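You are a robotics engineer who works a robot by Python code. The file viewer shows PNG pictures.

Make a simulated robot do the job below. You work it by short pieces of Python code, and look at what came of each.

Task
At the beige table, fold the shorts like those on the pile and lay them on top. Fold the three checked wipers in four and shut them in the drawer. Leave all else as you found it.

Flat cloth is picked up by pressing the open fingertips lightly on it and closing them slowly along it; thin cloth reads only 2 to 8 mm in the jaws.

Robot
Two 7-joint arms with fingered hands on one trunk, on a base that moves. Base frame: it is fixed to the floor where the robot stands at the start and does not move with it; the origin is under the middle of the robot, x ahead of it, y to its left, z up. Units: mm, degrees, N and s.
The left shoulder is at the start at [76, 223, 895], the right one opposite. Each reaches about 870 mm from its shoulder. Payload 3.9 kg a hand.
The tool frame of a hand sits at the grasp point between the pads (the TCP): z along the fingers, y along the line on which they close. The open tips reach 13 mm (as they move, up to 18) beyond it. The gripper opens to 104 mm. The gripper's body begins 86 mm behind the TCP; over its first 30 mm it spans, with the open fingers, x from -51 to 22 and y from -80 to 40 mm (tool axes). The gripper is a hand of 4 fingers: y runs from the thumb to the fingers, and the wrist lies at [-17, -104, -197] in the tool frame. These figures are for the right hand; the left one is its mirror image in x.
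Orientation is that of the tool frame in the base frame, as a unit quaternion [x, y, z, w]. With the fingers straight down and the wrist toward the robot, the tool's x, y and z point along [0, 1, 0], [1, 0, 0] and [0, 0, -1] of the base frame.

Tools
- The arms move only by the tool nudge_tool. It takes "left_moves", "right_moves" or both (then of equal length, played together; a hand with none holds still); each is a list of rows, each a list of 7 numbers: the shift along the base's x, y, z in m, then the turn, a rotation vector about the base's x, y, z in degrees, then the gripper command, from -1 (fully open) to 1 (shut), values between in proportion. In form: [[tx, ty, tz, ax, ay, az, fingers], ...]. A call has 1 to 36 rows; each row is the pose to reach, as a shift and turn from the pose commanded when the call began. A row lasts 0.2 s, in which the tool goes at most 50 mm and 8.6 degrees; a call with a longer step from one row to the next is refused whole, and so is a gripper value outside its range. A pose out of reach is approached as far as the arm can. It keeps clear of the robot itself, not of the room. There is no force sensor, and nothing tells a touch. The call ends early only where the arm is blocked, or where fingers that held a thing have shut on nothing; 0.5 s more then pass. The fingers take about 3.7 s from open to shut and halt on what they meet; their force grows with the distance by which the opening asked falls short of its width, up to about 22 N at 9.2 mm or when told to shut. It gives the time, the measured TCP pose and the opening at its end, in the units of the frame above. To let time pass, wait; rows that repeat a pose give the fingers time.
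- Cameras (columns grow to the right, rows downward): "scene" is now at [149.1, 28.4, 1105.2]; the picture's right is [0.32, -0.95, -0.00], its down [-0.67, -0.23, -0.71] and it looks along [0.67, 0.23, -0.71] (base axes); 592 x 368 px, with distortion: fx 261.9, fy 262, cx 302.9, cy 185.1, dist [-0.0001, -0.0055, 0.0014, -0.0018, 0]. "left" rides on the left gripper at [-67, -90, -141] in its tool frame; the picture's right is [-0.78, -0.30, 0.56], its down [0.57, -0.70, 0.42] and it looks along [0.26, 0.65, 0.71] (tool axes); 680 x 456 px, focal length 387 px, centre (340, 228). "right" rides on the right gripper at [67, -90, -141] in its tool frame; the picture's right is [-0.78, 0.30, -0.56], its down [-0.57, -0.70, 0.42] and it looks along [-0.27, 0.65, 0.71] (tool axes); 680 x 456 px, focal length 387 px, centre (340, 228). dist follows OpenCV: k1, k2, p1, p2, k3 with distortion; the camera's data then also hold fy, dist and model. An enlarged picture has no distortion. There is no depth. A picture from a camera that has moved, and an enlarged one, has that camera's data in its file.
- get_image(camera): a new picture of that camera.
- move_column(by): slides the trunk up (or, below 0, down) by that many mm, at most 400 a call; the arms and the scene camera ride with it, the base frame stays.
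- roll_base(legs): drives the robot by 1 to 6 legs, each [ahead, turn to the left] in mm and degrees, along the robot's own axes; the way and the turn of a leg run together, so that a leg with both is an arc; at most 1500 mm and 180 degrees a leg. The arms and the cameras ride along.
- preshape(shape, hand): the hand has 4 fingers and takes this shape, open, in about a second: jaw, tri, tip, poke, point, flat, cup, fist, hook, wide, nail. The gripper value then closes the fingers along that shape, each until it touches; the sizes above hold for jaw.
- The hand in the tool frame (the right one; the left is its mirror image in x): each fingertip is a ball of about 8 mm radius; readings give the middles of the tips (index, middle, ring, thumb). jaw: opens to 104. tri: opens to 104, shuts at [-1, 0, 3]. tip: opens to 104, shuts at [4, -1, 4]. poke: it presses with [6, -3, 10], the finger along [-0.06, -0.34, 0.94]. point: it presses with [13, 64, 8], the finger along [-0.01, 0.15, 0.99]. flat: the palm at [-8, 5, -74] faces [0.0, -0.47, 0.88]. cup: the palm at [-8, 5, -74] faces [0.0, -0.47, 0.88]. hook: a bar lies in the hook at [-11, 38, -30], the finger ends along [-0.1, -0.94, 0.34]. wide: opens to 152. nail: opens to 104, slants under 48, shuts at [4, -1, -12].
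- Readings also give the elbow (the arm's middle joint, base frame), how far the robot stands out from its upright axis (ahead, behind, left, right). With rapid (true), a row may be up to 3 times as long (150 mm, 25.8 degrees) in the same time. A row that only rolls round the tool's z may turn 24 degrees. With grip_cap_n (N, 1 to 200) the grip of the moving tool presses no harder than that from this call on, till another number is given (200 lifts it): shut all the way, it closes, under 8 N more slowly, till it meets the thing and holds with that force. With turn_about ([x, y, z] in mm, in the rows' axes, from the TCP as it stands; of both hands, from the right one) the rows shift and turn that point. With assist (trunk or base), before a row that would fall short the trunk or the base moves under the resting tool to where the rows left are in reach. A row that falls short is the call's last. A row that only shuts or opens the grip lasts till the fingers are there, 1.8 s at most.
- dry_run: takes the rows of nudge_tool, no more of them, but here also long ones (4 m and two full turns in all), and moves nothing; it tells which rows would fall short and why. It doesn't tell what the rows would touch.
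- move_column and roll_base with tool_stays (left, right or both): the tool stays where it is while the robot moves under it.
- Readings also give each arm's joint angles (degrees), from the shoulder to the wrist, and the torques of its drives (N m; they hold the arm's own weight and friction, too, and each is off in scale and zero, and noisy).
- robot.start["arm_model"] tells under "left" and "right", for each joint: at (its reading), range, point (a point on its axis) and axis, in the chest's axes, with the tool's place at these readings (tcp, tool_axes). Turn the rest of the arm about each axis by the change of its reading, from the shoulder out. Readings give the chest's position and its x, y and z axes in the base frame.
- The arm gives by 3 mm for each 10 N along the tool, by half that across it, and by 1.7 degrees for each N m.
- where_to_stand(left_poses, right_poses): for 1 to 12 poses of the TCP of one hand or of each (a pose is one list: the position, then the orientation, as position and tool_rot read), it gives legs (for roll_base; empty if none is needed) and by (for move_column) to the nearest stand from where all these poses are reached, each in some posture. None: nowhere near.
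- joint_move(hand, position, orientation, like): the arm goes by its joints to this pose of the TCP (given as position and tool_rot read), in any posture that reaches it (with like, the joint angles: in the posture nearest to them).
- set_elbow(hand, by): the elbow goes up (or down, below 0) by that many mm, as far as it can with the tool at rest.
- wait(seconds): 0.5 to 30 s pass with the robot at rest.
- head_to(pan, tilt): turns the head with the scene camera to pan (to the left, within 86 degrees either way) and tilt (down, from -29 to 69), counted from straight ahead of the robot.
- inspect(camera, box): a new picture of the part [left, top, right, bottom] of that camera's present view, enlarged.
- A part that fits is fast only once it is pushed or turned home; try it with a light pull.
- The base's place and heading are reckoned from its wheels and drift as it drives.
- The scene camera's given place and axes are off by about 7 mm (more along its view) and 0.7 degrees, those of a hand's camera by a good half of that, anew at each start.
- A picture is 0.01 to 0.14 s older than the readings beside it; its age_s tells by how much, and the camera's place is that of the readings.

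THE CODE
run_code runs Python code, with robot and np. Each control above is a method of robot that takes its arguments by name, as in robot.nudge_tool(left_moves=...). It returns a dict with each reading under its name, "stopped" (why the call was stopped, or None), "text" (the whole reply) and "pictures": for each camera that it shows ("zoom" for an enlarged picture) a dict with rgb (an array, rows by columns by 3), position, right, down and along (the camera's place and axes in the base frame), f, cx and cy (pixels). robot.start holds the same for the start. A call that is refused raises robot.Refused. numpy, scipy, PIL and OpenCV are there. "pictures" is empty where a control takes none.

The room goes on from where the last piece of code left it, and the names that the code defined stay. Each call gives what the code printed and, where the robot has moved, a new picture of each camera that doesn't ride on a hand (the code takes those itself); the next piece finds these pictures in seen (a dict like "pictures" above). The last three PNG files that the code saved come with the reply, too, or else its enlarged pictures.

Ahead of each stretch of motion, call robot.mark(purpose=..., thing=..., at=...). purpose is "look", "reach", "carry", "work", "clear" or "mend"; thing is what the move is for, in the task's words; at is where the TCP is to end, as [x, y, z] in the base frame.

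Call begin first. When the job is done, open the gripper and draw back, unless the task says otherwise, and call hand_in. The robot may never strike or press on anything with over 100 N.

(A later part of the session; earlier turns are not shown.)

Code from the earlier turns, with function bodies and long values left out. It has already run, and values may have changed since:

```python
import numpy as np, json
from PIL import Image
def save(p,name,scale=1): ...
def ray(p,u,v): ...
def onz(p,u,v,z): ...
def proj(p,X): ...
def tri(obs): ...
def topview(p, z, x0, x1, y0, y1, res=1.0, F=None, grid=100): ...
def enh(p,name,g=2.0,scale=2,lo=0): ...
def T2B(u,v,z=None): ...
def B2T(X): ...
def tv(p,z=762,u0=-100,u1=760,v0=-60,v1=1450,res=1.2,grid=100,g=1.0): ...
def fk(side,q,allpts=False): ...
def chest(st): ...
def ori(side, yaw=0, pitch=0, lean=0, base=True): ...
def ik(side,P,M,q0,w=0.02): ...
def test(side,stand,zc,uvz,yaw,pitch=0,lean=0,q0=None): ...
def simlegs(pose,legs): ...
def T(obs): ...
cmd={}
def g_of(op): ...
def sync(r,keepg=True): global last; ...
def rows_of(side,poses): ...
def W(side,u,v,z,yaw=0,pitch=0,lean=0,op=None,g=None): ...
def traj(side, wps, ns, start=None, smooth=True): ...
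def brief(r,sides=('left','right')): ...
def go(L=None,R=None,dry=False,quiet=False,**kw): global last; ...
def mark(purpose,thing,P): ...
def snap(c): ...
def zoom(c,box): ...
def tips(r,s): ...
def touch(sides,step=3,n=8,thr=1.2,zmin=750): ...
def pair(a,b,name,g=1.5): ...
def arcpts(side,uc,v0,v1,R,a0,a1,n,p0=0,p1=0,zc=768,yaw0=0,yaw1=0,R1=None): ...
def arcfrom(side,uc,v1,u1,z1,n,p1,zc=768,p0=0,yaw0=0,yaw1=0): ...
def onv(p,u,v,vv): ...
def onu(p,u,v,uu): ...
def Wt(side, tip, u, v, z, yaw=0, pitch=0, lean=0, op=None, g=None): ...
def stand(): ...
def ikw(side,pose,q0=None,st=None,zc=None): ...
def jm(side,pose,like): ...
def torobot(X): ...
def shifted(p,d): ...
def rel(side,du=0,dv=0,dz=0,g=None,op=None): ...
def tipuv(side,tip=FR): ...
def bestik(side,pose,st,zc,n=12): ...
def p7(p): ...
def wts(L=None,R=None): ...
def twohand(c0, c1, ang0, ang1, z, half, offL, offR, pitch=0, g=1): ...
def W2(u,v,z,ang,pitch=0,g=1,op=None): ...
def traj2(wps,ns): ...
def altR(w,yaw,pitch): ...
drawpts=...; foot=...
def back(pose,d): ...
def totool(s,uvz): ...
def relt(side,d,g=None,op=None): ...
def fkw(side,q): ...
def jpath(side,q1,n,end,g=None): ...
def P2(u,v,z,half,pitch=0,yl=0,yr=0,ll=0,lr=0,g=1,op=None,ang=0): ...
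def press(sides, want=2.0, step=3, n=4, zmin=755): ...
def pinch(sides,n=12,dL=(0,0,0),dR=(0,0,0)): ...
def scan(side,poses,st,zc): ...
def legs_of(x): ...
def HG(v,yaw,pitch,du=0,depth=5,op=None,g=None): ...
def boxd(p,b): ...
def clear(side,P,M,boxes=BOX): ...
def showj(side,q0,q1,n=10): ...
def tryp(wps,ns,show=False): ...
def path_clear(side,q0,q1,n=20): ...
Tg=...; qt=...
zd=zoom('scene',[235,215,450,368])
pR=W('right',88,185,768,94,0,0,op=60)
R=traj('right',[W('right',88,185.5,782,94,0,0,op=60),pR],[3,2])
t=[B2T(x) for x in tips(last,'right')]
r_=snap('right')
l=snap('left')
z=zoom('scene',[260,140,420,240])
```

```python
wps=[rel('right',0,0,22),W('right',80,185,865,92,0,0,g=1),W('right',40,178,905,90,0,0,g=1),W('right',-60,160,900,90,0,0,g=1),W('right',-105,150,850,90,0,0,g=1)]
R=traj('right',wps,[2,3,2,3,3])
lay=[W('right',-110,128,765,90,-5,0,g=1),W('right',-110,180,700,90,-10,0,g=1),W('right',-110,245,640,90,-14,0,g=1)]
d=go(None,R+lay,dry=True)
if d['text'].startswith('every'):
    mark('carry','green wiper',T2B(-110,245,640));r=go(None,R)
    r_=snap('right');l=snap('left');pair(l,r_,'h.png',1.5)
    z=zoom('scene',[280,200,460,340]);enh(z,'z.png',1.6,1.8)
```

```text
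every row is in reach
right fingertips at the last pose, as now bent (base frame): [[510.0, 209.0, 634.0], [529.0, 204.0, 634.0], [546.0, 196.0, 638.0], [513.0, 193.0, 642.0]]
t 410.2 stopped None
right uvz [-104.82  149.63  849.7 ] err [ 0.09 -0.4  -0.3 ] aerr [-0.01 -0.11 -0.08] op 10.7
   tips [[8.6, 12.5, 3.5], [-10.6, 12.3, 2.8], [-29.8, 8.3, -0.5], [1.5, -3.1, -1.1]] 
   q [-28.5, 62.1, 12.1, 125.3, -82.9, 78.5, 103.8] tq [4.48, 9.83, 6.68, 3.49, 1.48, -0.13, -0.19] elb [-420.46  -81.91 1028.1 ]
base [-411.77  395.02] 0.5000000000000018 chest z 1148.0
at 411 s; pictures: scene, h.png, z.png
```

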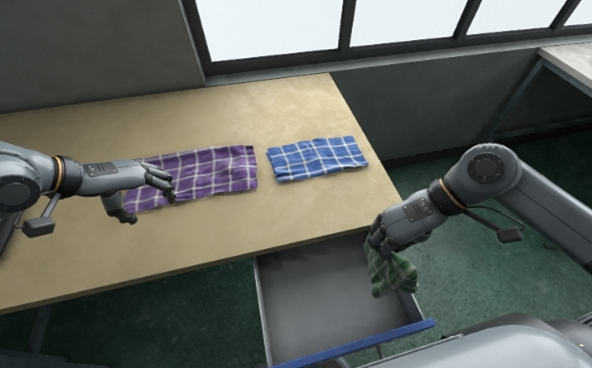

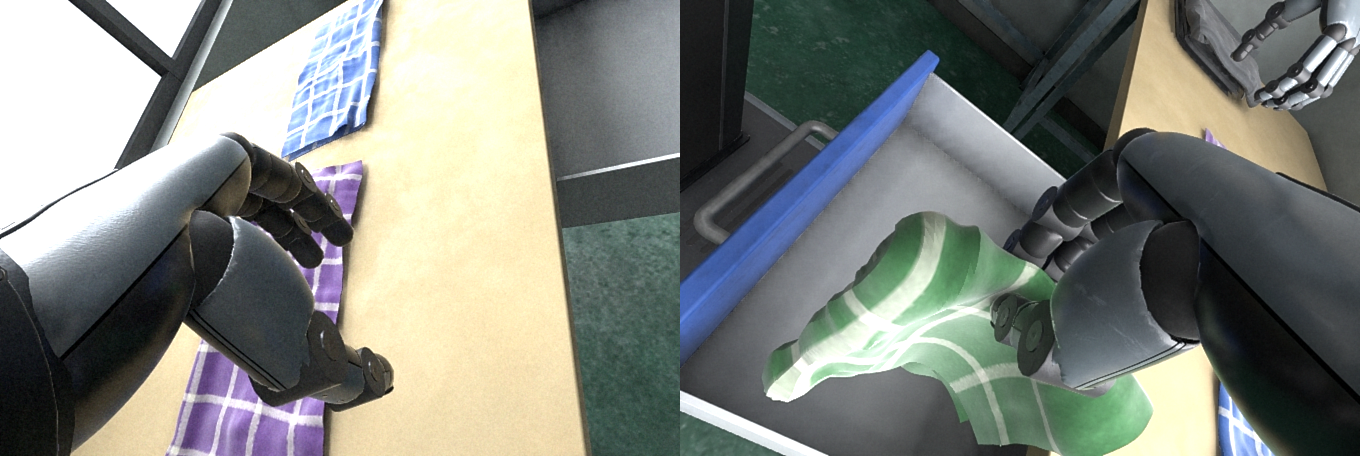

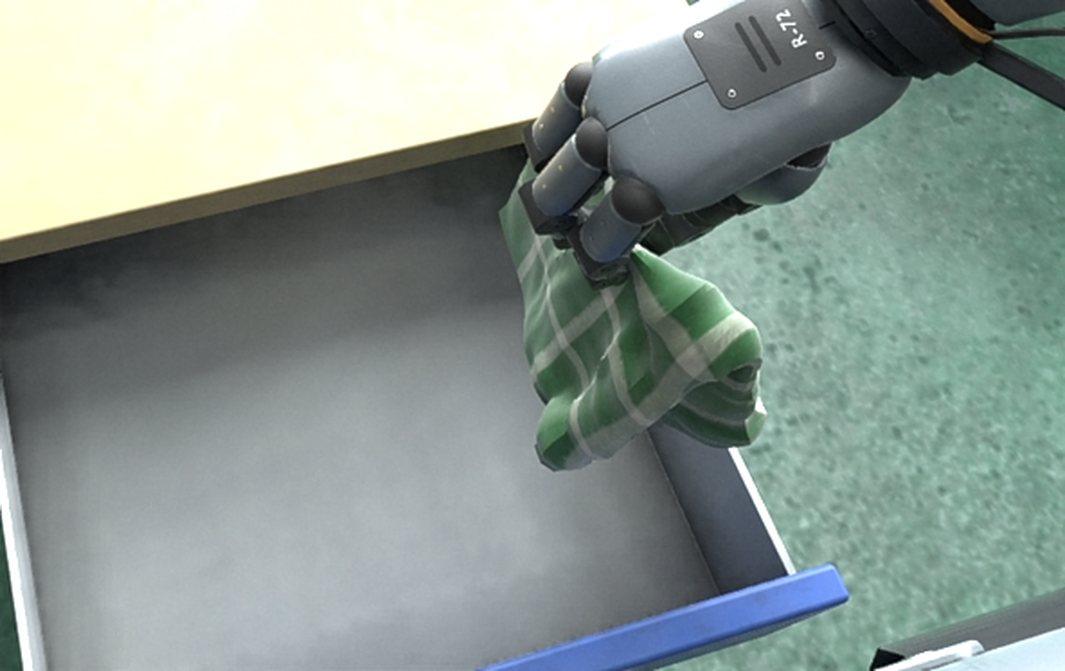

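```python
print('R near corner',T([(z,752,435,1.8),(r_,98,397,1)]))
print('ridge near end',T([(z,745,330,1.8),(r_,250,215,1)]))
for zz in (715,730): print(zz,'L near corner',B2T(onz(z,550/1.8,462/1.8,zz)),'L far',B2T(onz(z,500/1.8,210/1.8,zz)),'L mid',B2T(onz(z,530/1.8,380/1.8,zz)))
for zz in (715,730): print(zz,'R bottom',[np.round(B2T(onz(r_,x,y,zz))) for x,y in [(220,365),(280,420),(297,445)]])
z2=zoom('right',[40,180,500,456]);enh(z2,'z2.png',1.3,1.6)
```

```text
R near corner (array([-165.54,   91.  ,  739.03]), array([0.8, 0.8]))
ridge near end (array([-158.43,  141.14,  879.76]), array([3.8, 3.8]))
715 L near corner [-150.75  179.42  715.  ] L far [-23.96 154.36 715.  ] L mid [-112.39  173.72  715.  ]
730 L near corner [-153.51  184.13  730.  ] L far [-29.74 159.67 730.  ] L mid [-116.07  178.57  730.  ]
715 R bottom [array([-110.,  141.,  715.]), array([-54., 129., 715.]), array([-35., 120., 715.])]
730 R bottom [array([-114.,  137.,  730.]), array([-60., 125., 730.]), array([-42., 117., 730.])]
at 412 s; pictures: z2.png
```

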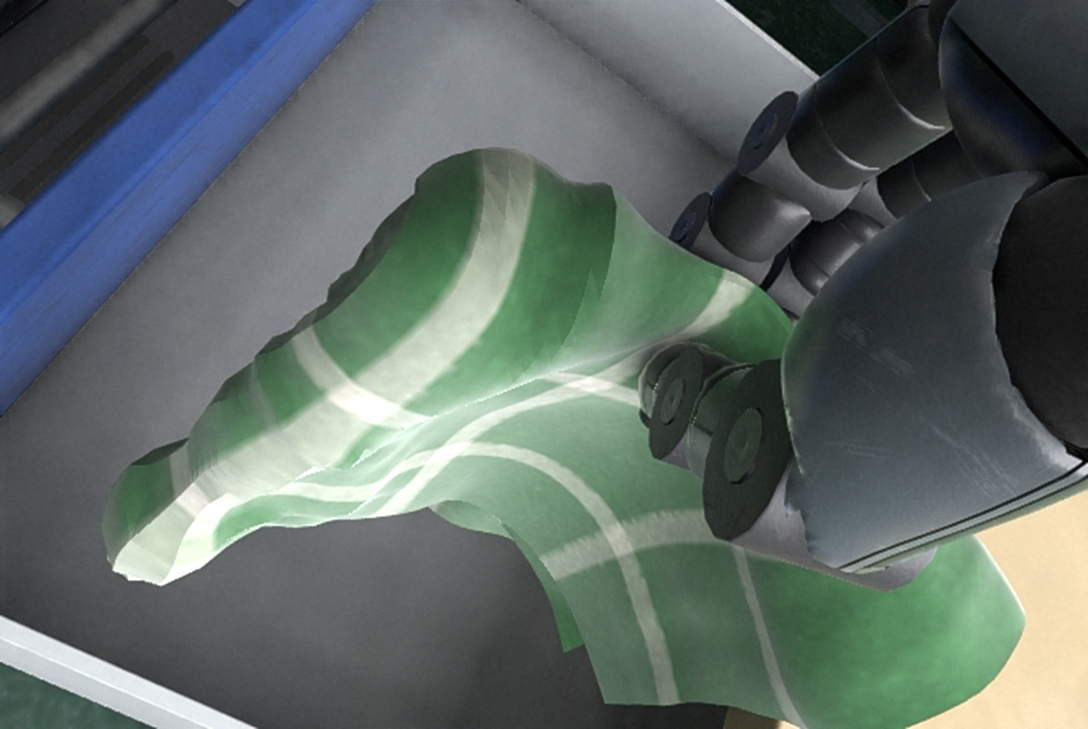

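```python
z3=zoom('right',[150,30,400,220]);enh(z3,'z2.png',1.3,1.6)
print(z3['rgb'].shape)
for nm,p in [('floor corner',(224,121)),('floor-left line',(275,158)),('floor-left line',(320,193)),('rim',(253,71)),('rim',(340,145))]:
    print(nm,np.round(onv(r_,*p,434)),np.round(onu(r_,*p,-224)))
for nm,p in [('floor-front line',(130,215)),('floor-front line',(50,310))]: print(nm,np.round(onu(r_,*p,-224)))
print('right rim',[np.round(onv(r_,*p,86)) for p in [(10,402),(95,445)]],[np.round(B2T(onz(r_,*p,698))) for p in [(10,402),(95,445)]])
```

```text
(456, 680, 3)
floor corner [-233.  434.  611.] [-224.  379.  666.]
floor-left line [-154.  434.  613.] [ -224. -1127.  2186.]
floor-left line [-77. 434. 612.] [-224. -152. 1204.]
rim [-232.  434.  702.] [-224.  386.  739.]
rim [-104.  434.  699.] [-224. -235. 1220.]
floor-front line [-224.  215.  686.]
floor-front line [-224.  135.  657.]
right rim [array([-216.,   86.,  536.]), array([-133.,   86.,  478.])] [array([-200.,   77.,  698.]), array([-149.,   75.,  698.])]
at 412 s; pictures: z2.png
```

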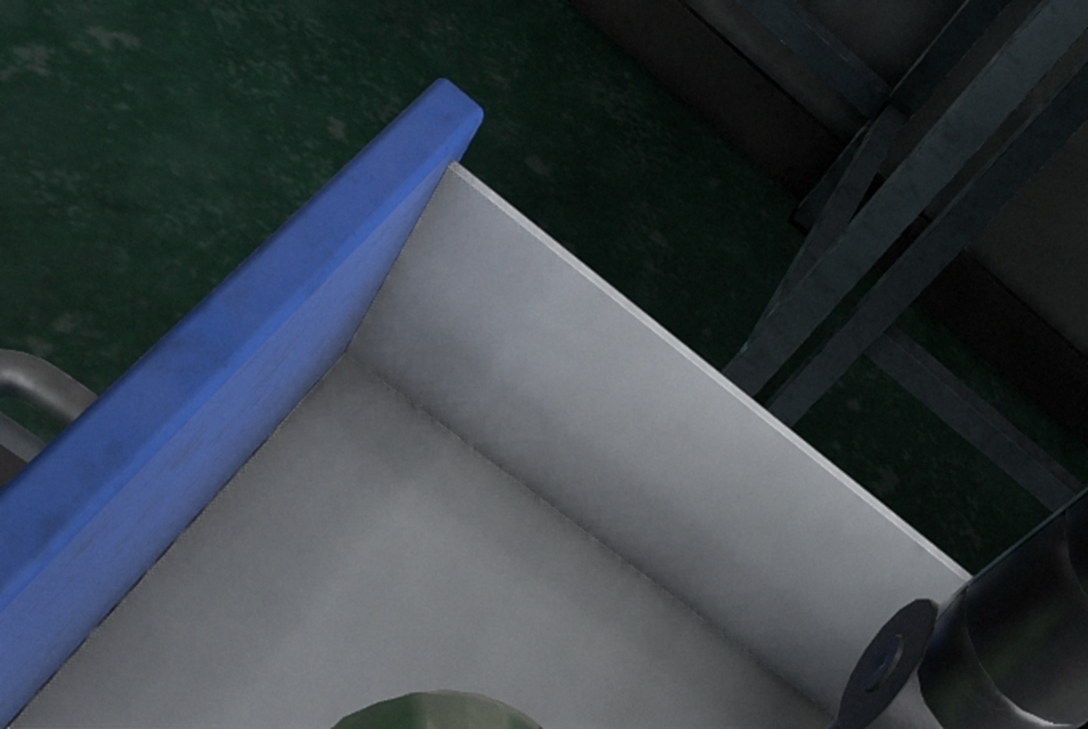

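```python
uu=-120
wps=[W('right',-112,70,842,90,0,0,g=1),W('right',-116,30,815,90,0,0,g=1),W('right',uu,42,785,90,-4,0,g=1),W('right',uu,100,760,90,-10,0,g=1),W('right',uu,160,722,90,-14,0,g=1),W('right',uu,197,690,90,-15,0,g=1),W('right',uu,216,662,90,-15,0,g=1),W('right',uu,228,644,90,-15,0,g=1)]
R=traj('right',wps,[3,2,2,3,3,2,2,2])
d=go(None,R,dry=True)
BX=dict(front=(-248,-230,56,450,600,715),rwall=(-231,20,72,79,600,702),table=(0,710,20,1360,722,752))
print([min(clear('right',p[0],p[1],BX).values()) for p in R])
if d['text'].startswith('every'):
    r=go(None,R[:13])
    r_=snap('right');enh(r_,'h.png',1.5,1.3)
    z=zoom('scene',[280,200,460,340]);enh(z,'z.png',1.6,1.8)
```

```text
every row is in reach
right fingertips at the last pose, as now bent (base frame): [[496.0, 194.0, 637.0], [515.0, 190.0, 638.0], [532.0, 181.0, 642.0], [499.0, 179.0, 646.0]]
[102, 101, 99, 92, 82, 74, 68, 61, 64, 57, 43, 35, 39, 54, 68, 68, 68, 68, 69]
t 415.2 stopped None
right uvz [-119.75  160.2   722.8 ] err [0.29 0.13 0.8 ] aerr [-0.11  0.06 -0.08] op 10.6
   tips [[8.6, 12.5, 3.5], [-11.8, 11.5, 3.7], [-29.8, 8.3, -0.5], [1.5, -3.1, -1.1]] 
   q [-22.6, 57.2, -8.8, 121.3, -110.9, 71.2, 109.1] tq [3.62, 7.75, 6.14, 4.99, 1.32, -0.2, -0.29] elb [-408.12  -65.42  992.9 ]
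base [-411.77  395.02] 0.5000000000000018 chest z 1149.2
at 415 s; pictures: scene, h.png, z.png
```

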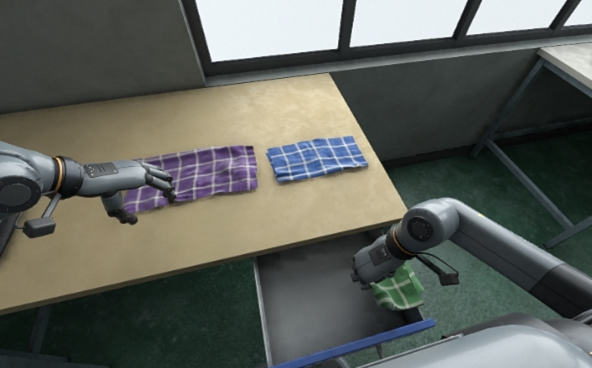

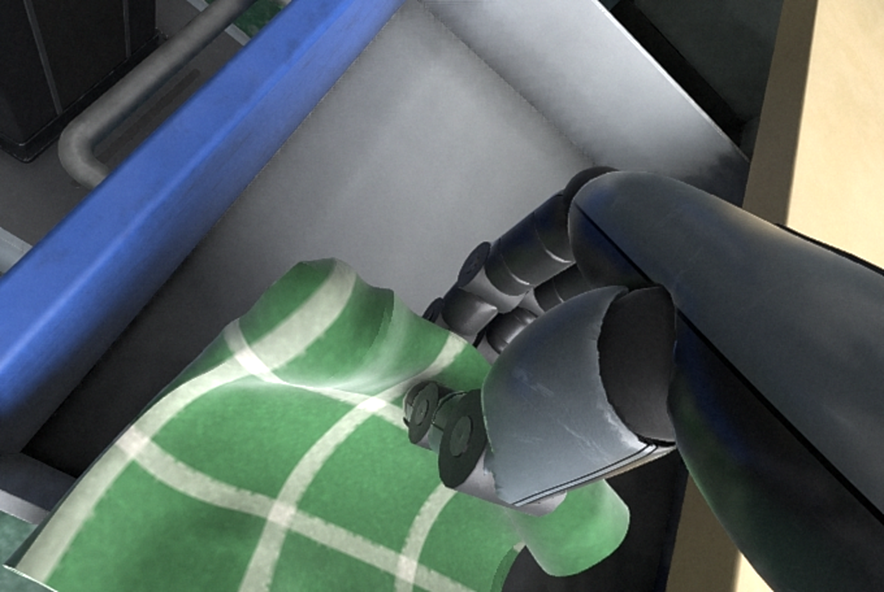

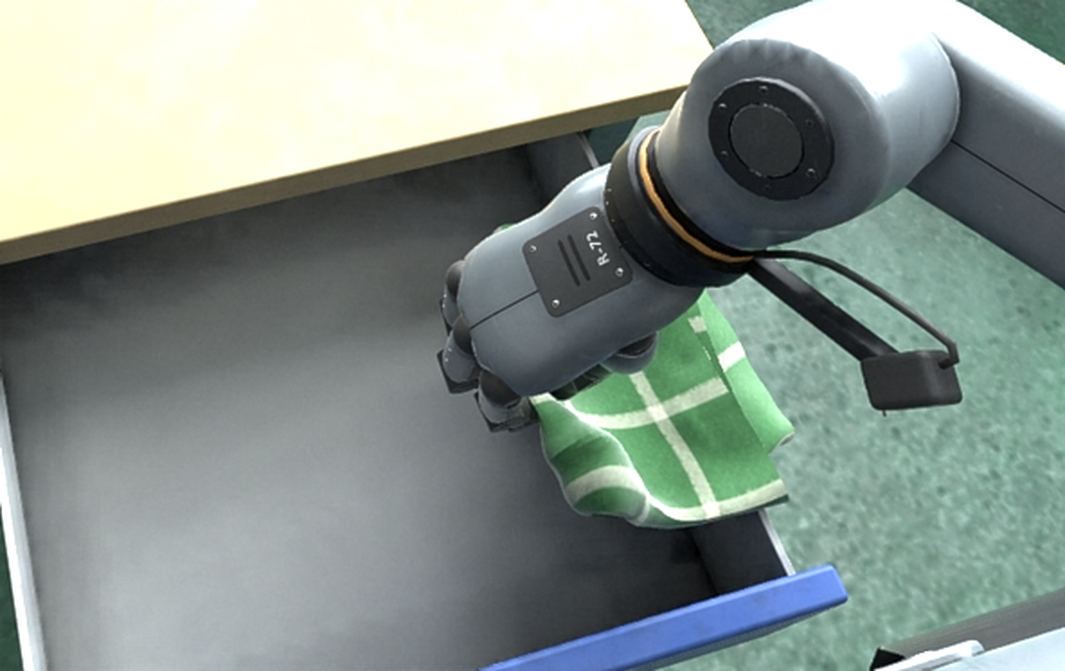

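```python
wps=[W('right',uu,200,703,90,-15,0,g=1),W('right',uu,224,680,90,-15,0,g=1),W('right',uu,236,655,90,-15,0,g=1),W('right',uu,240,645,90,-15,0,g=1)]
R=traj('right',wps,[2,2,2,1])
r=go(None,R)
r_=snap('right');enh(r_,'h.png',1.8,1.3)
z=zoom('scene',[280,200,460,340]);enh(z,'z.png',1.8,1.8)
```

```text
t 417.2 stopped None
right uvz [-120.25  240.36  645.3 ] err [-0.16  0.41  0.3 ] aerr [ 0.08  0.14 -0.11] op 10.6
   tips [[8.6, 12.5, 3.5], [-11.8, 11.5, 3.7], [-29.8, 8.3, -0.5], [1.5, -3.1, -1.1]] 
   q [-12.6, 44.9, -26.5, 112.8, -127.6, 67.7, 115.9] tq [4.86, 5.62, 4.37, 6.68, 1.11, -0.24, -0.22] elb [-376.76  -20.93  933.2 ]
base [-411.77  395.02] 0.5000000000000018 chest z 1149.2
at 417 s; pictures: scene, h.png, z.png
```

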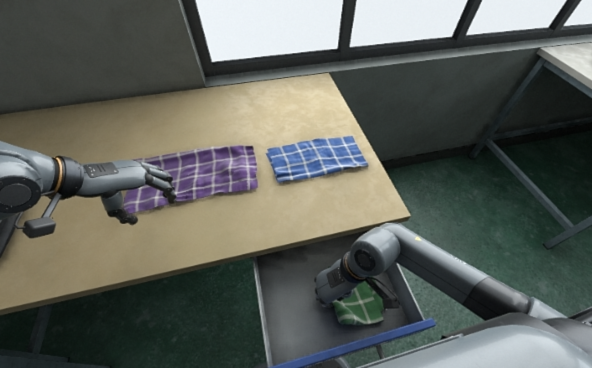

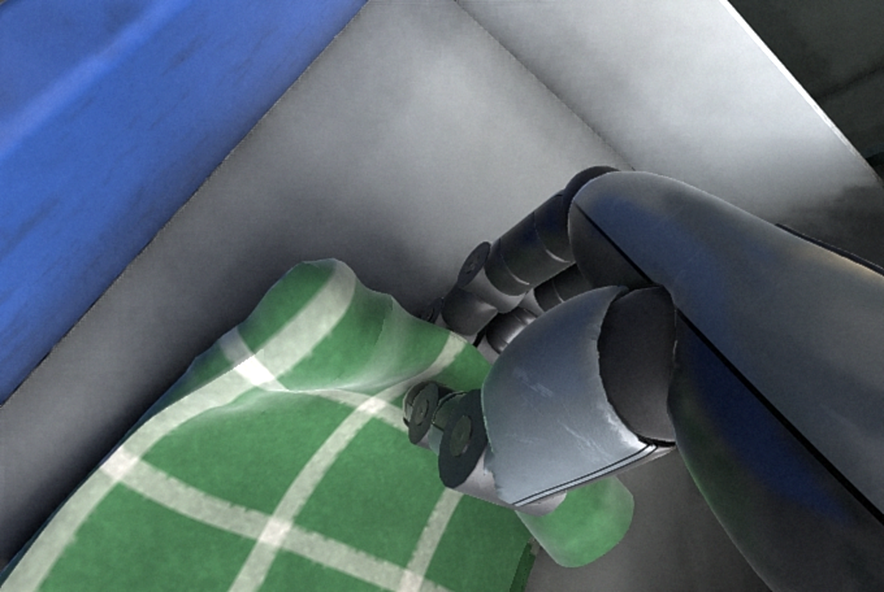

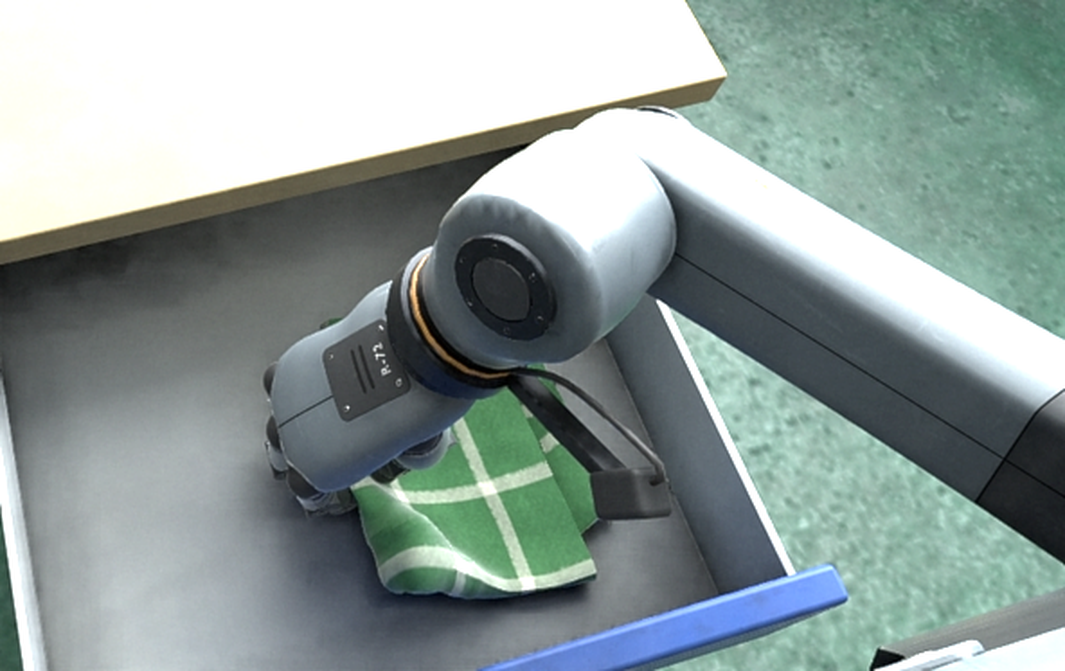

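```python
wps=[W('right',uu,240,640,90,-15,0,op=34),W('right',uu,275,644,90,-12,0,op=38),W('right',uu,290,672,90,-6,0,op=46),W('right',uu+5,270,770,90,0,0,op=56),W('right',-70,235,840,90,0,0,op=58)]
R=traj('right',wps,[4,3,2,3,3])
d=go(None,R,dry=True)
if d['text'].startswith('every'):
    mark('clear','green wiper',wps[-1][0]);r=go(None,R)
    r_=snap('right');enh(r_,'h.png',1.6,1.3)
    z=zoom('scene',[290,255,410,345]);enh(z,'z.png',1.8,1.8)
```

```text
every row is in reach
right fingertips at the last pose, as now bent (base frame): [[547.0, 190.0, 836.0], [565.0, 185.0, 837.0], [583.0, 177.0, 840.0], [549.0, 173.0, 841.0]]
t 421.9 stopped None
right uvz [-69.71 234.87 839.7 ] err [ 0.25 -0.19 -0.3 ] aerr [0.14 0.21 0.15] op 57.6
   tips [[9.6, 35.8, 3.9], [-10.9, 36.1, 4.0], [-32.9, 37.1, 0.1], [0.2, -37.5, 3.3]] 
   q [-7.8, 51.0, -5.0, 124.4, -97.1, 82.5, 118.3] tq [6.32, 7.6, 5.9, 4.6, 1.36, -0.38, -0.26] elb [-347.22  -49.65  960.2 ]
base [-411.77  395.02] 0.5000000000000018 chest z 1148.1
at 422 s; pictures: scene, h.png, z.png
```

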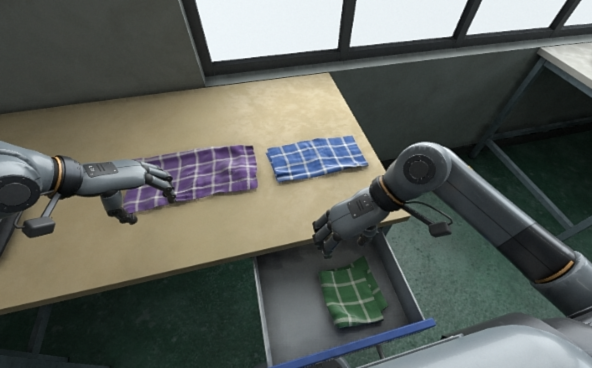

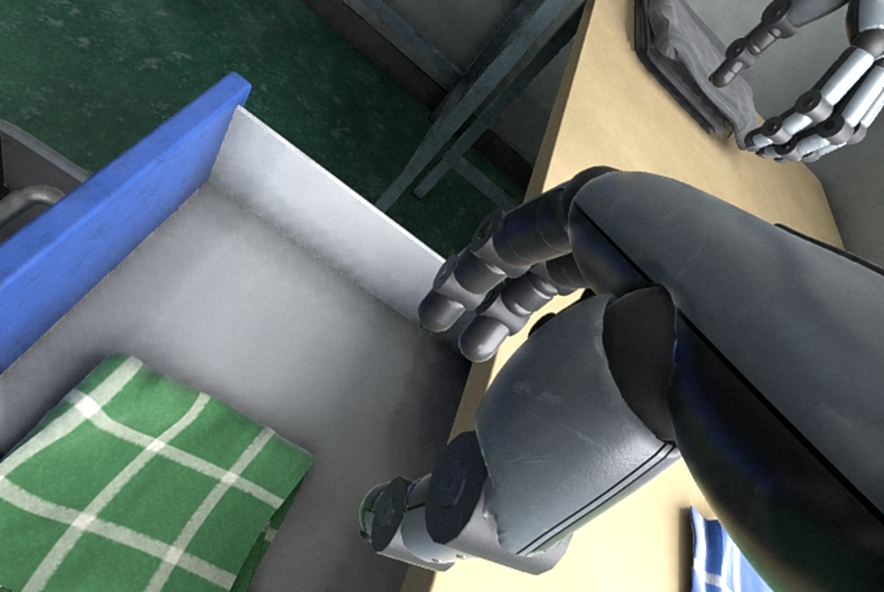

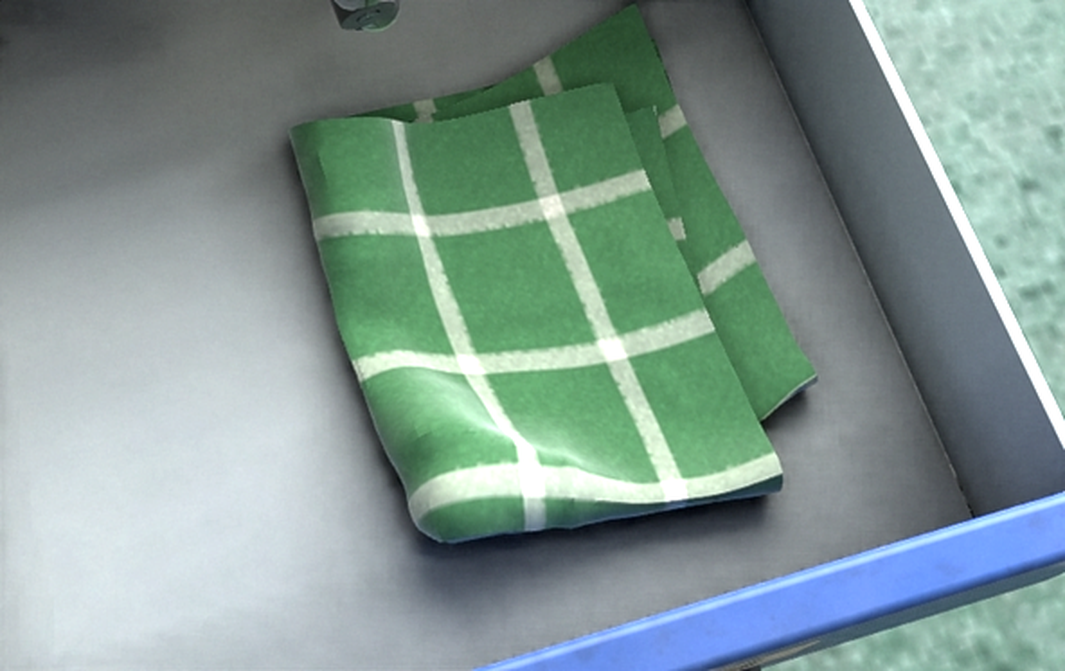

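```python
zg=zoom('scene',[305,245,405,335])
Image.fromarray(tv(zg,625,-230,20,80,320,0.3,25,1.8)).save('tv.png')
for nm,p in [('top far',(612,85)),('2nd far',(655,106)),('under far',(637,5)),('under near',(817,379)),('top near',(782,488)),('fold far',(291,128)),('fold near',(430,540))]:
    print(nm,np.round(B2T(onz(z,p[0]/1.8,p[1]/1.8,625))))
```

```text
top far [-51. 155. 625.]
2nd far [-62. 142. 625.]
under far [-24. 134. 625.]
under near [-164.  124.  625.]
top near [-192.  150.  625.]
fold far [-38. 277. 625.]
fold near [-179.  269.  625.]
at 422 s; pictures: tv.png
```

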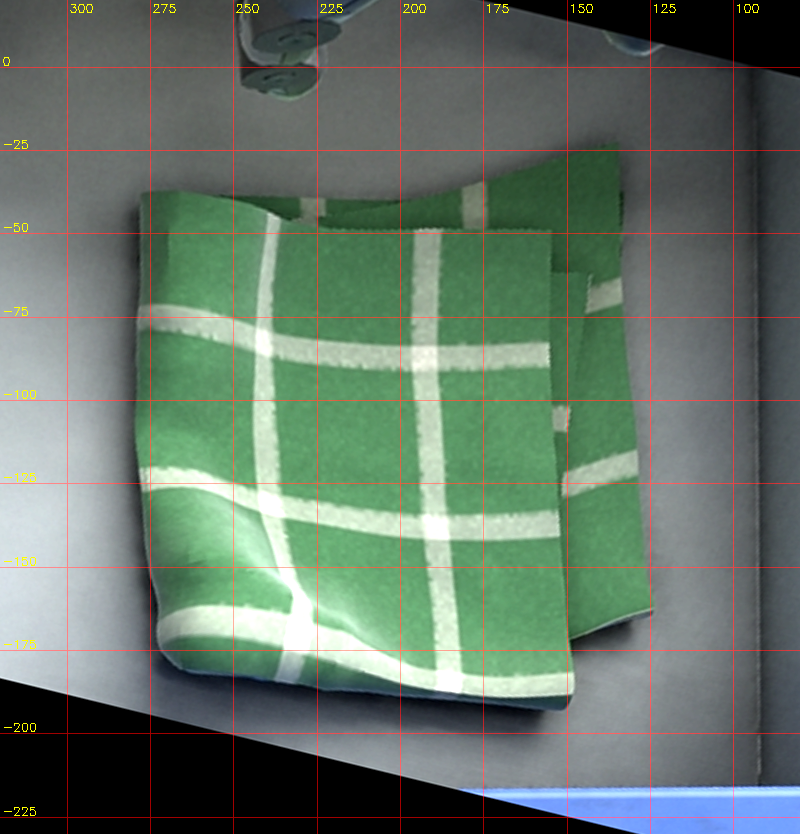

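```python
print(np.round(B2T(onz(r_,313/1.3,457/1.3,628))),np.round(B2T(onz(r_,110/1.3,355/1.3,640))))
print(T([(z,291,128,1.8),(r_,313,457,1.3)]),T([(z,610,348,1.8),(r_,85,520,1.3)]),T([(z,467,365,1.8),(r_,155,446,1.3)]),T([(z,527,478,1.8),(r_,87,405,1.3)]))
pA=W('right',-135,187,690,84,2,0,op=100)
R=traj('right',[W('right',-125,200,770,86,1,0,op=82),pA],[4,4])
d=go(None,R,dry=True)
print([min(clear('right',p[0],p[1],BX).values()) for p in R])
if d['text'].startswith('every'):
    mark('mend','green wiper',T2B(-135,187,632));r=go(None,R)
    r_=snap('right');enh(drawpts(r_,foot('right',620)),'h.png',1.8,1.3)
    Image.fromarray(tv(r_,624,-230,20,80,320,0.3,25,1.8)).save('tv.png')
```

```text
[-48. 269. 628.] [-191.  256.  640.]
(array([-39.83, 274.64, 614.45]), array([5.1, 5.1])) (array([-140.3 ,  183.46,  611.34]), array([5.8, 5.8])) (array([-133.61,  234.27,  608.52]), array([6., 6.])) (array([-176.59,  230.62,  636.22]), array([6.6, 6.6]))
every row is in reach
right fingertips at the last pose, as now bent (base frame): [[480.0, 182.0, 687.0], [500.0, 175.0, 687.0], [521.0, 168.0, 691.0], [464.0, 109.0, 686.0]]
[70, 67, 68, 71, 74, 65, 60, 51]
t 424.7 stopped None
right uvz [-134.53  187.06  690.1 ] err [ 0.47 -0.05  0.1 ] aerr [-0.06  0.47  0.12] op 94.4
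   tips [[11.8, 55.2, 3.8], [-11.1, 58.3, 3.6], [-34.5, 57.1, 0.3], [0.4, -59.2, 1.7]] 
   q [-31.1, 45.3, -6.0, 113.5, -101.3, 65.7, 93.4] tq [2.48, 7.9, 5.09, 6.37, 1.3, 0.08, -0.19] elb [-459.65  -23.33  963.9 ]
base [-411.77  395.02] 0.5000000000000018 chest z 1148.5
at 425 s; pictures: scene, h.png, tv.png
```

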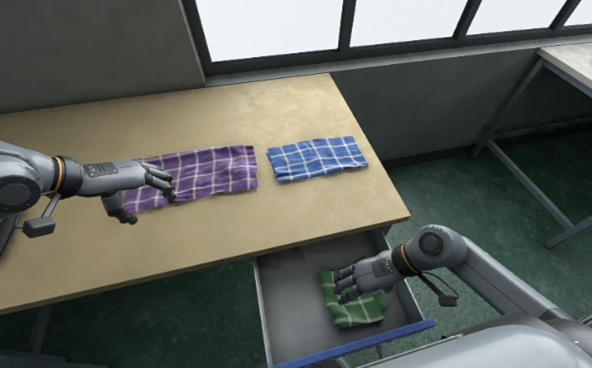

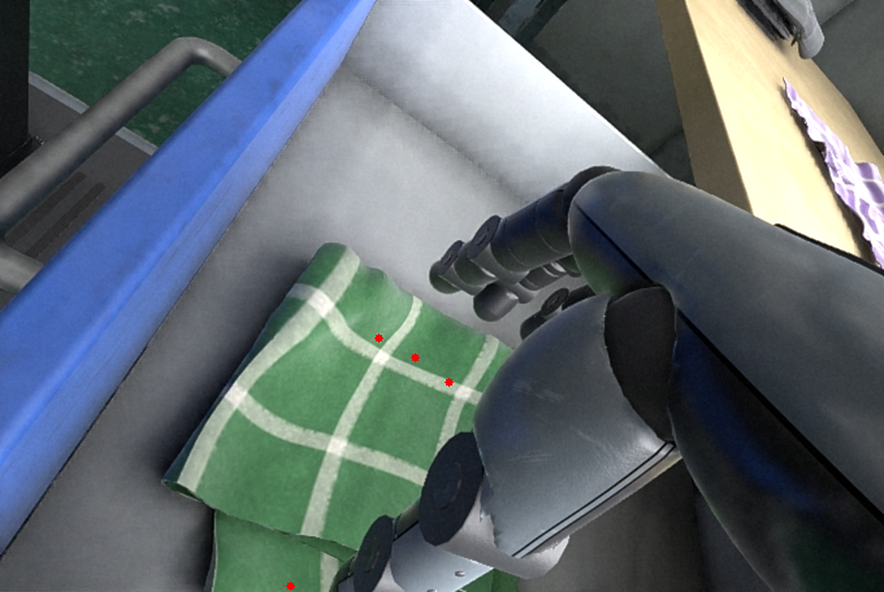

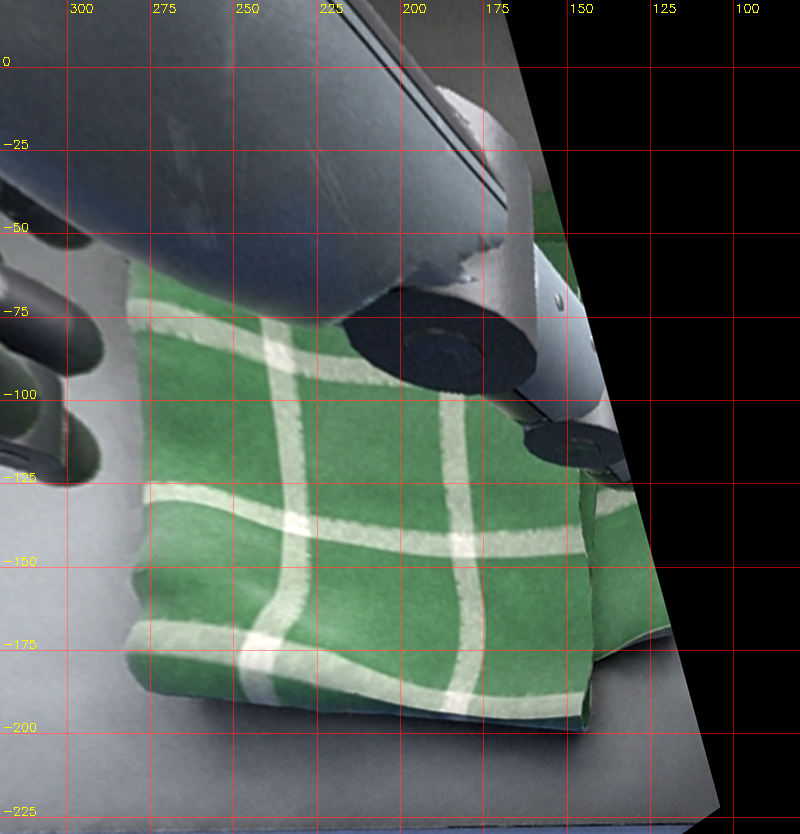

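```python
R=traj('right',[W('right',-135,186.5,650,84,2.5,0,op=97),W('right',-135,186.5,638,84,2.5,0,op=97)],[2,2])
r=go(None,R,quiet=True)
r=touch(['right'],step=3,n=7,thr=1.3,zmin=615)
r_=snap('right');enh(r_,'h.png',1.8,1.3)
print(np.round([B2T(x) for x in tips(last,'right')]))
```

```text
right cmd 635.0 e 1.3 tq [1.99, 7.34, 4.07, 5.28] tipz [4.4, 3.6, -0.5, 1.2] op 96.5
right cmd 632.0 e 3.5 tq [1.25, 7.63, 4.0, 4.29] tipz [4.4, 3.6, -0.5, 1.2] op 96.2
[[-140.  245.  633.]
 [-118.  243.  634.]
 [ -95.  240.  638.]
 [-140.  129.  632.]]
at 427 s; pictures: scene, h.png
```

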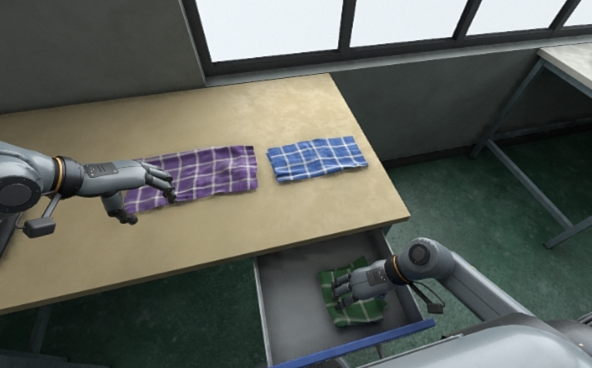

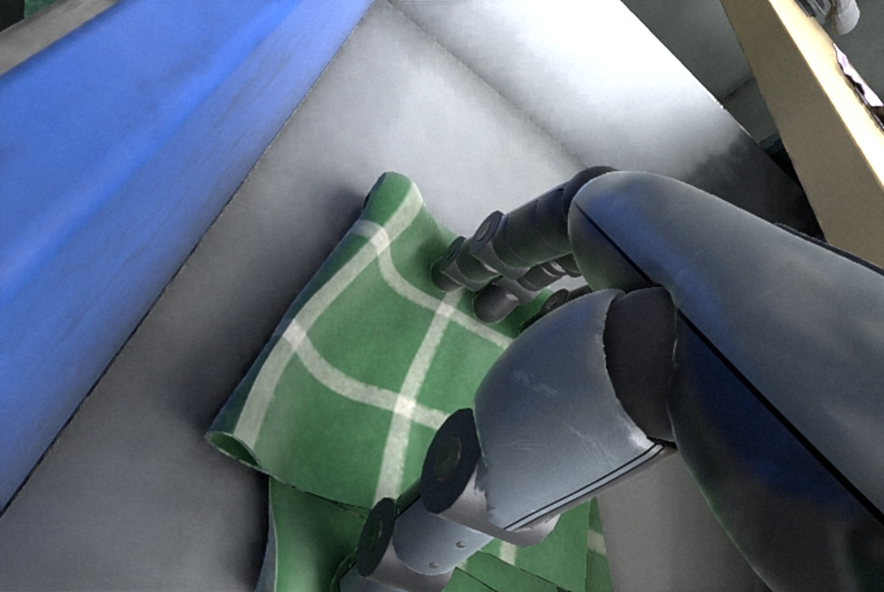

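```python
tip=[0,57,4];P,M,g=cmd['right'];pv=B2T(P+M@np.array(tip,float));print(pv)
wps=[Wt('right',tip,*pv,84-13.5*k/5,3.2,0,g=g) for k in range(0,6)]
d=go(None,wps,dry=True)
r=go(None,wps)
r_=snap('right');enh(r_,'h.png',1.8,1.3)
z=zoom('scene',[290,255,410,345]);enh(z,'z.png',2.0,1.8)
```

```text
[-129.03  243.31  630.49]
every row is in reach
right fingertips at the last pose, as now bent (base frame): [[486.0, 204.0, 630.0], [506.0, 192.0, 630.0], [524.0, 178.0, 634.0], [433.0, 102.0, 626.0]]
t 428.4 stopped None
right uvz [-145.07  189.33  635.8 ] err [ 2.92 -0.84  4.5 ] aerr [-0.49 -0.11  0.42] op 90.6
   tips [[10.5, 49.6, 5.1], [-10.9, 51.5, 4.0], [-32.8, 45.3, -1.2], [-3.2, -56.5, 2.5]] 
   q [-36.4, 37.7, -7.3, 107.6, -104.0, 54.2, 91.8] tq [-2.8, 6.61, 1.71, 1.86, -0.16, 0.38, -0.13] elb [-491.78   10.94  953.1 ]
base [-411.77  395.02] 0.5000000000000018 chest z 1148.7
at 429 s; pictures: scene, h.png, z.png
```

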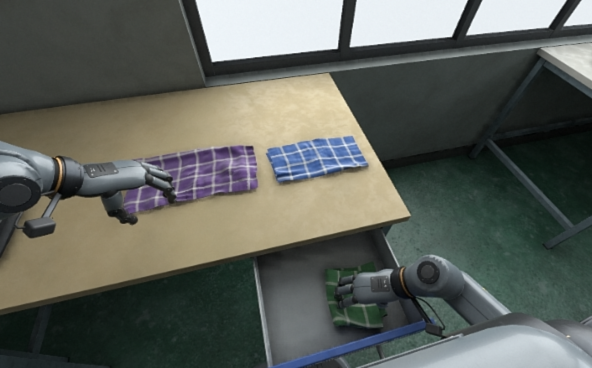

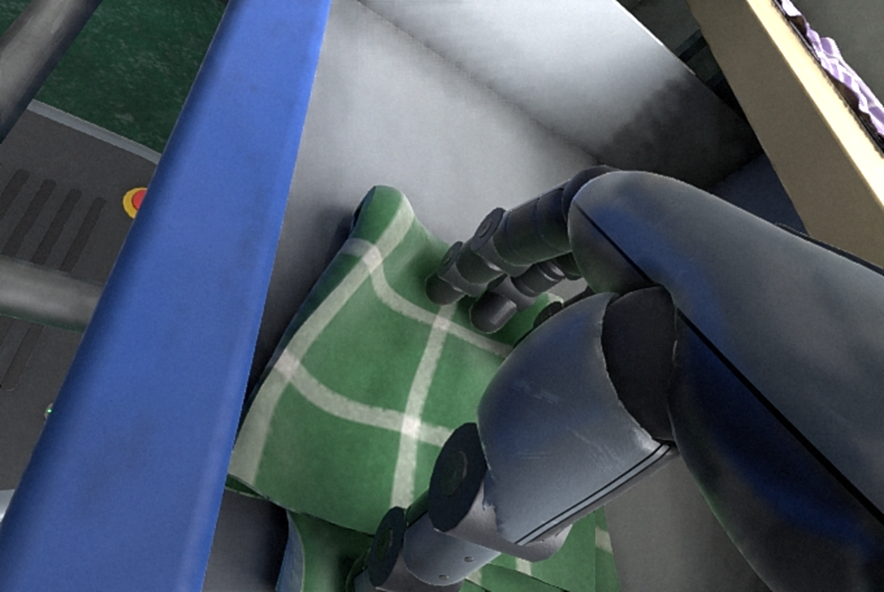

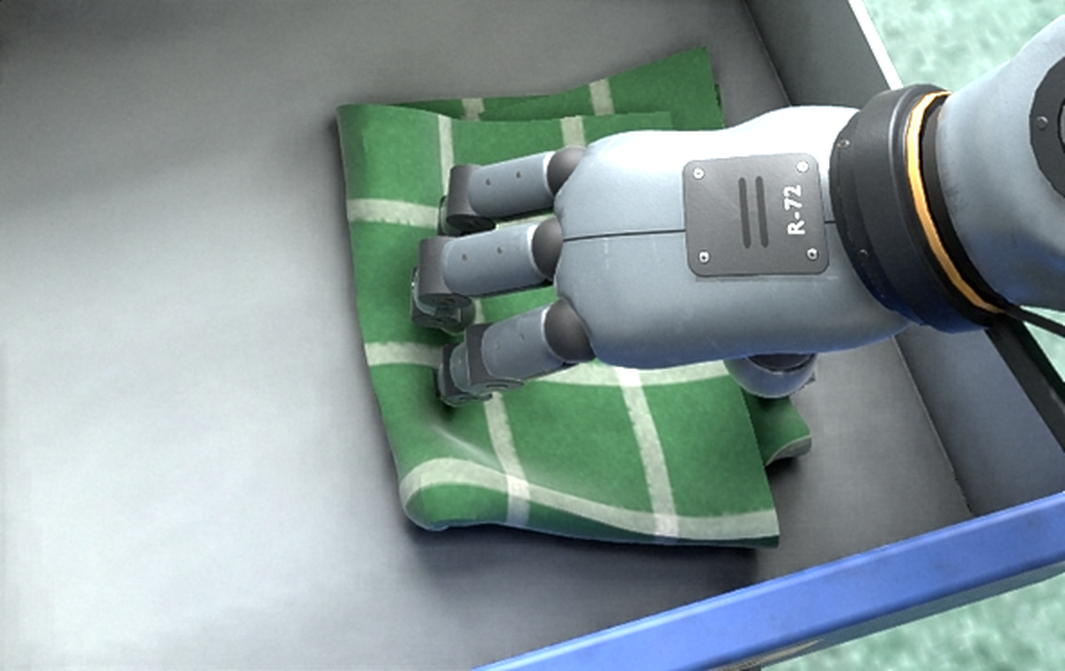

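```python
tip=[0,54,4];g=cmd['right'][2]
wps=[Wt('right',tip,-131,240,632.5,71,3.2,2,g=g),Wt('right',tip,-150,238,632.5,73.5,3.2,6,g=g),Wt('right',tip,-166,237,632.5,75,3.2,7,g=g)]
R=traj('right',wps,[1,3,3])
d=go(None,R,dry=True)
if d['text'].startswith('every'):
    r=go(None,R)
    r_=snap('right');enh(r_,'h.png',1.8,1.3)
    z=zoom('scene',[290,265,410,355]);enh(z,'z.png',2.0,1.8)
```

```text
every row is in reach
right fingertips at the last pose, as now bent (base frame): [[447.0, 202.0, 633.0], [467.0, 193.0, 631.0], [484.0, 177.0, 632.0], [408.0, 102.0, 628.0]]
t 434.9 stopped None
right uvz [-177.93  185.23  636.5 ] err [1.72 0.25 3.05] aerr [-0.39 -0.04 -0.14] op 89.7
   tips [[10.6, 50.5, 5.2], [-10.9, 51.5, 4.0], [-32.8, 45.3, -1.2], [-1.7, -55.5, 1.5]] 
   q [-36.3, 40.6, -8.0, 106.3, -100.4, 60.6, 91.4] tq [-1.83, 6.82, 3.0, 2.89, 0.23, 0.26, -0.26] elb [-488.72   -0.77  960.9 ]
base [-411.77  395.02] 0.5000000000000018 chest z 1148.7
at 436 s; pictures: scene, h.png, z.png
```

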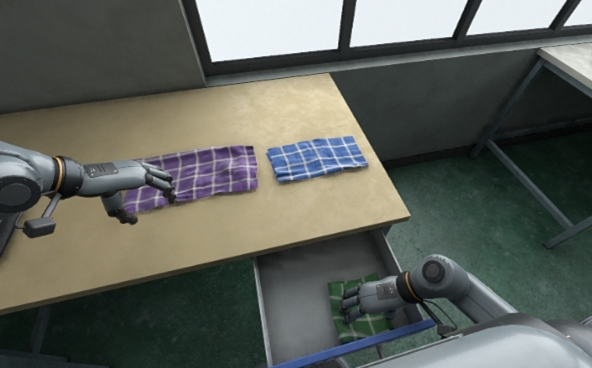

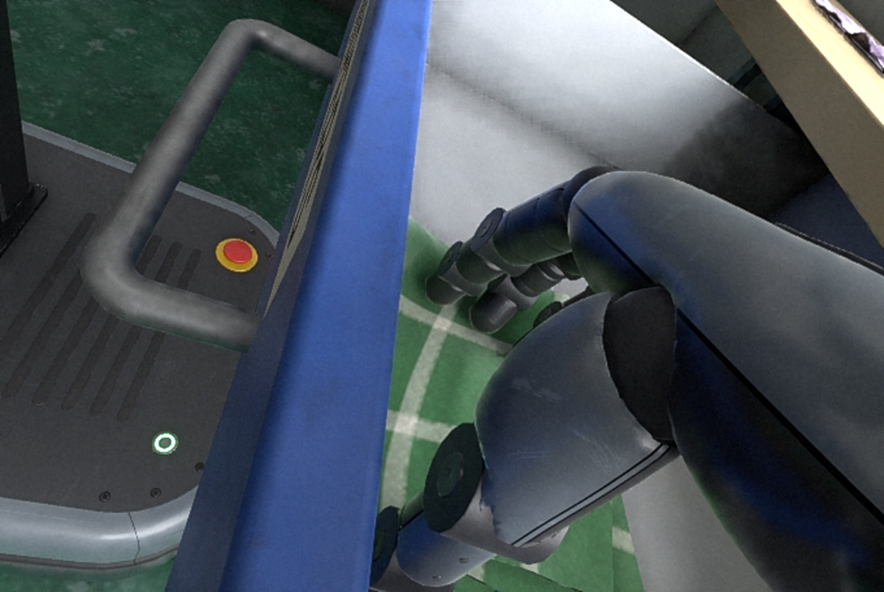

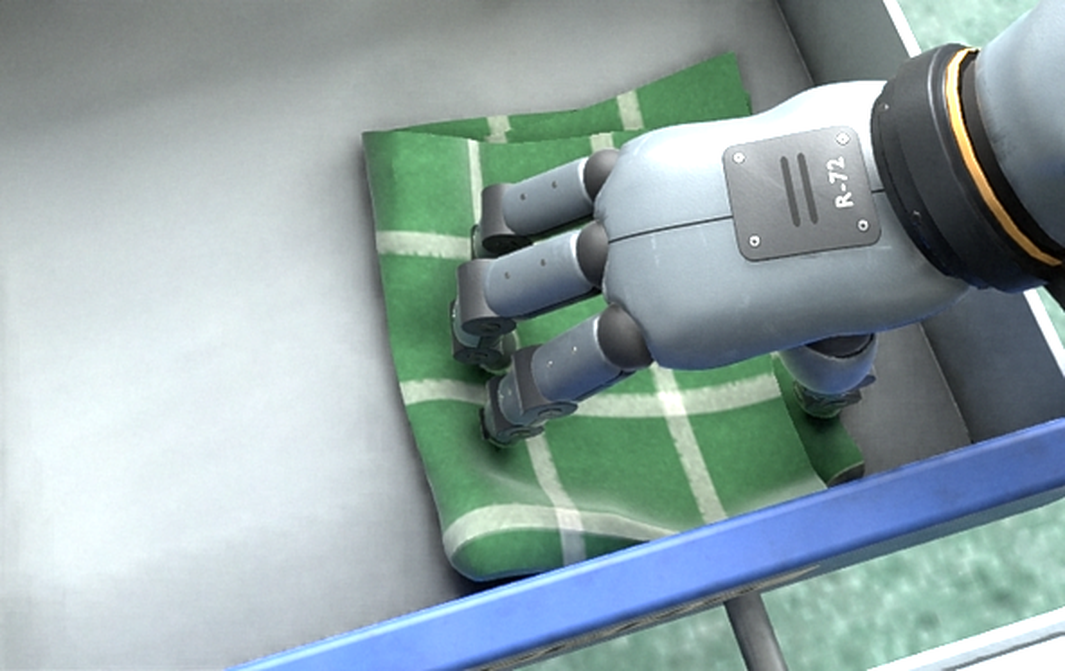

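```python
tip=[0,54,4];g=cmd['right'][2]
wps=[Wt('right',tip,-148,228,632.5,78,3.2,4,g=g),Wt('right',tip,-126,212,632.5,83,3.2,0,g=g)]
R=traj('right',wps,[3,3])
d=go(None,R,dry=True)
r=go(None,R)
th=B2T(tips(last,'right')[3]);print('thumb',th,last['right_fingertips'])
z=zoom('scene',[290,255,410,345]);enh(z,'z.png',2.0,1.8)
r_=snap('right');enh(r_,'h.png',1.8,1.3)
```

```text
every row is in reach
right fingertips at the last pose, as now bent (base frame): [[480.0, 167.0, 631.0], [501.0, 160.0, 632.0], [519.0, 147.0, 636.0], [454.0, 64.0, 628.0]]
t 441.3 stopped None
right uvz [-132.39  158.86  636.6 ] err [0.34 0.53 3.12] aerr [-0.42  0.55 -0.16] op 89.4
   tips [[10.6, 50.5, 5.2], [-10.9, 51.5, 4.0], [-32.8, 45.3, -1.2], [0.2, -55.9, 2.2]] 
   q [-29.6, 41.8, -6.8, 101.7, -98.9, 64.0, 82.8] tq [1.86, 8.02, 4.14, 3.58, 0.45, -0.28, -0.39] elb [-456.52  -10.42  949.  ]
base [-411.77  395.02] 0.5000000000000018 chest z 1147.6
thumb [-139.57  103.59  631.85] [[10.6, 50.5, 5.2], [-10.9, 51.5, 4.0], [-32.8, 45.3, -1.2], [0.2, -55.9, 2.2]]
at 441 s; pictures: scene, z.png, h.png
```

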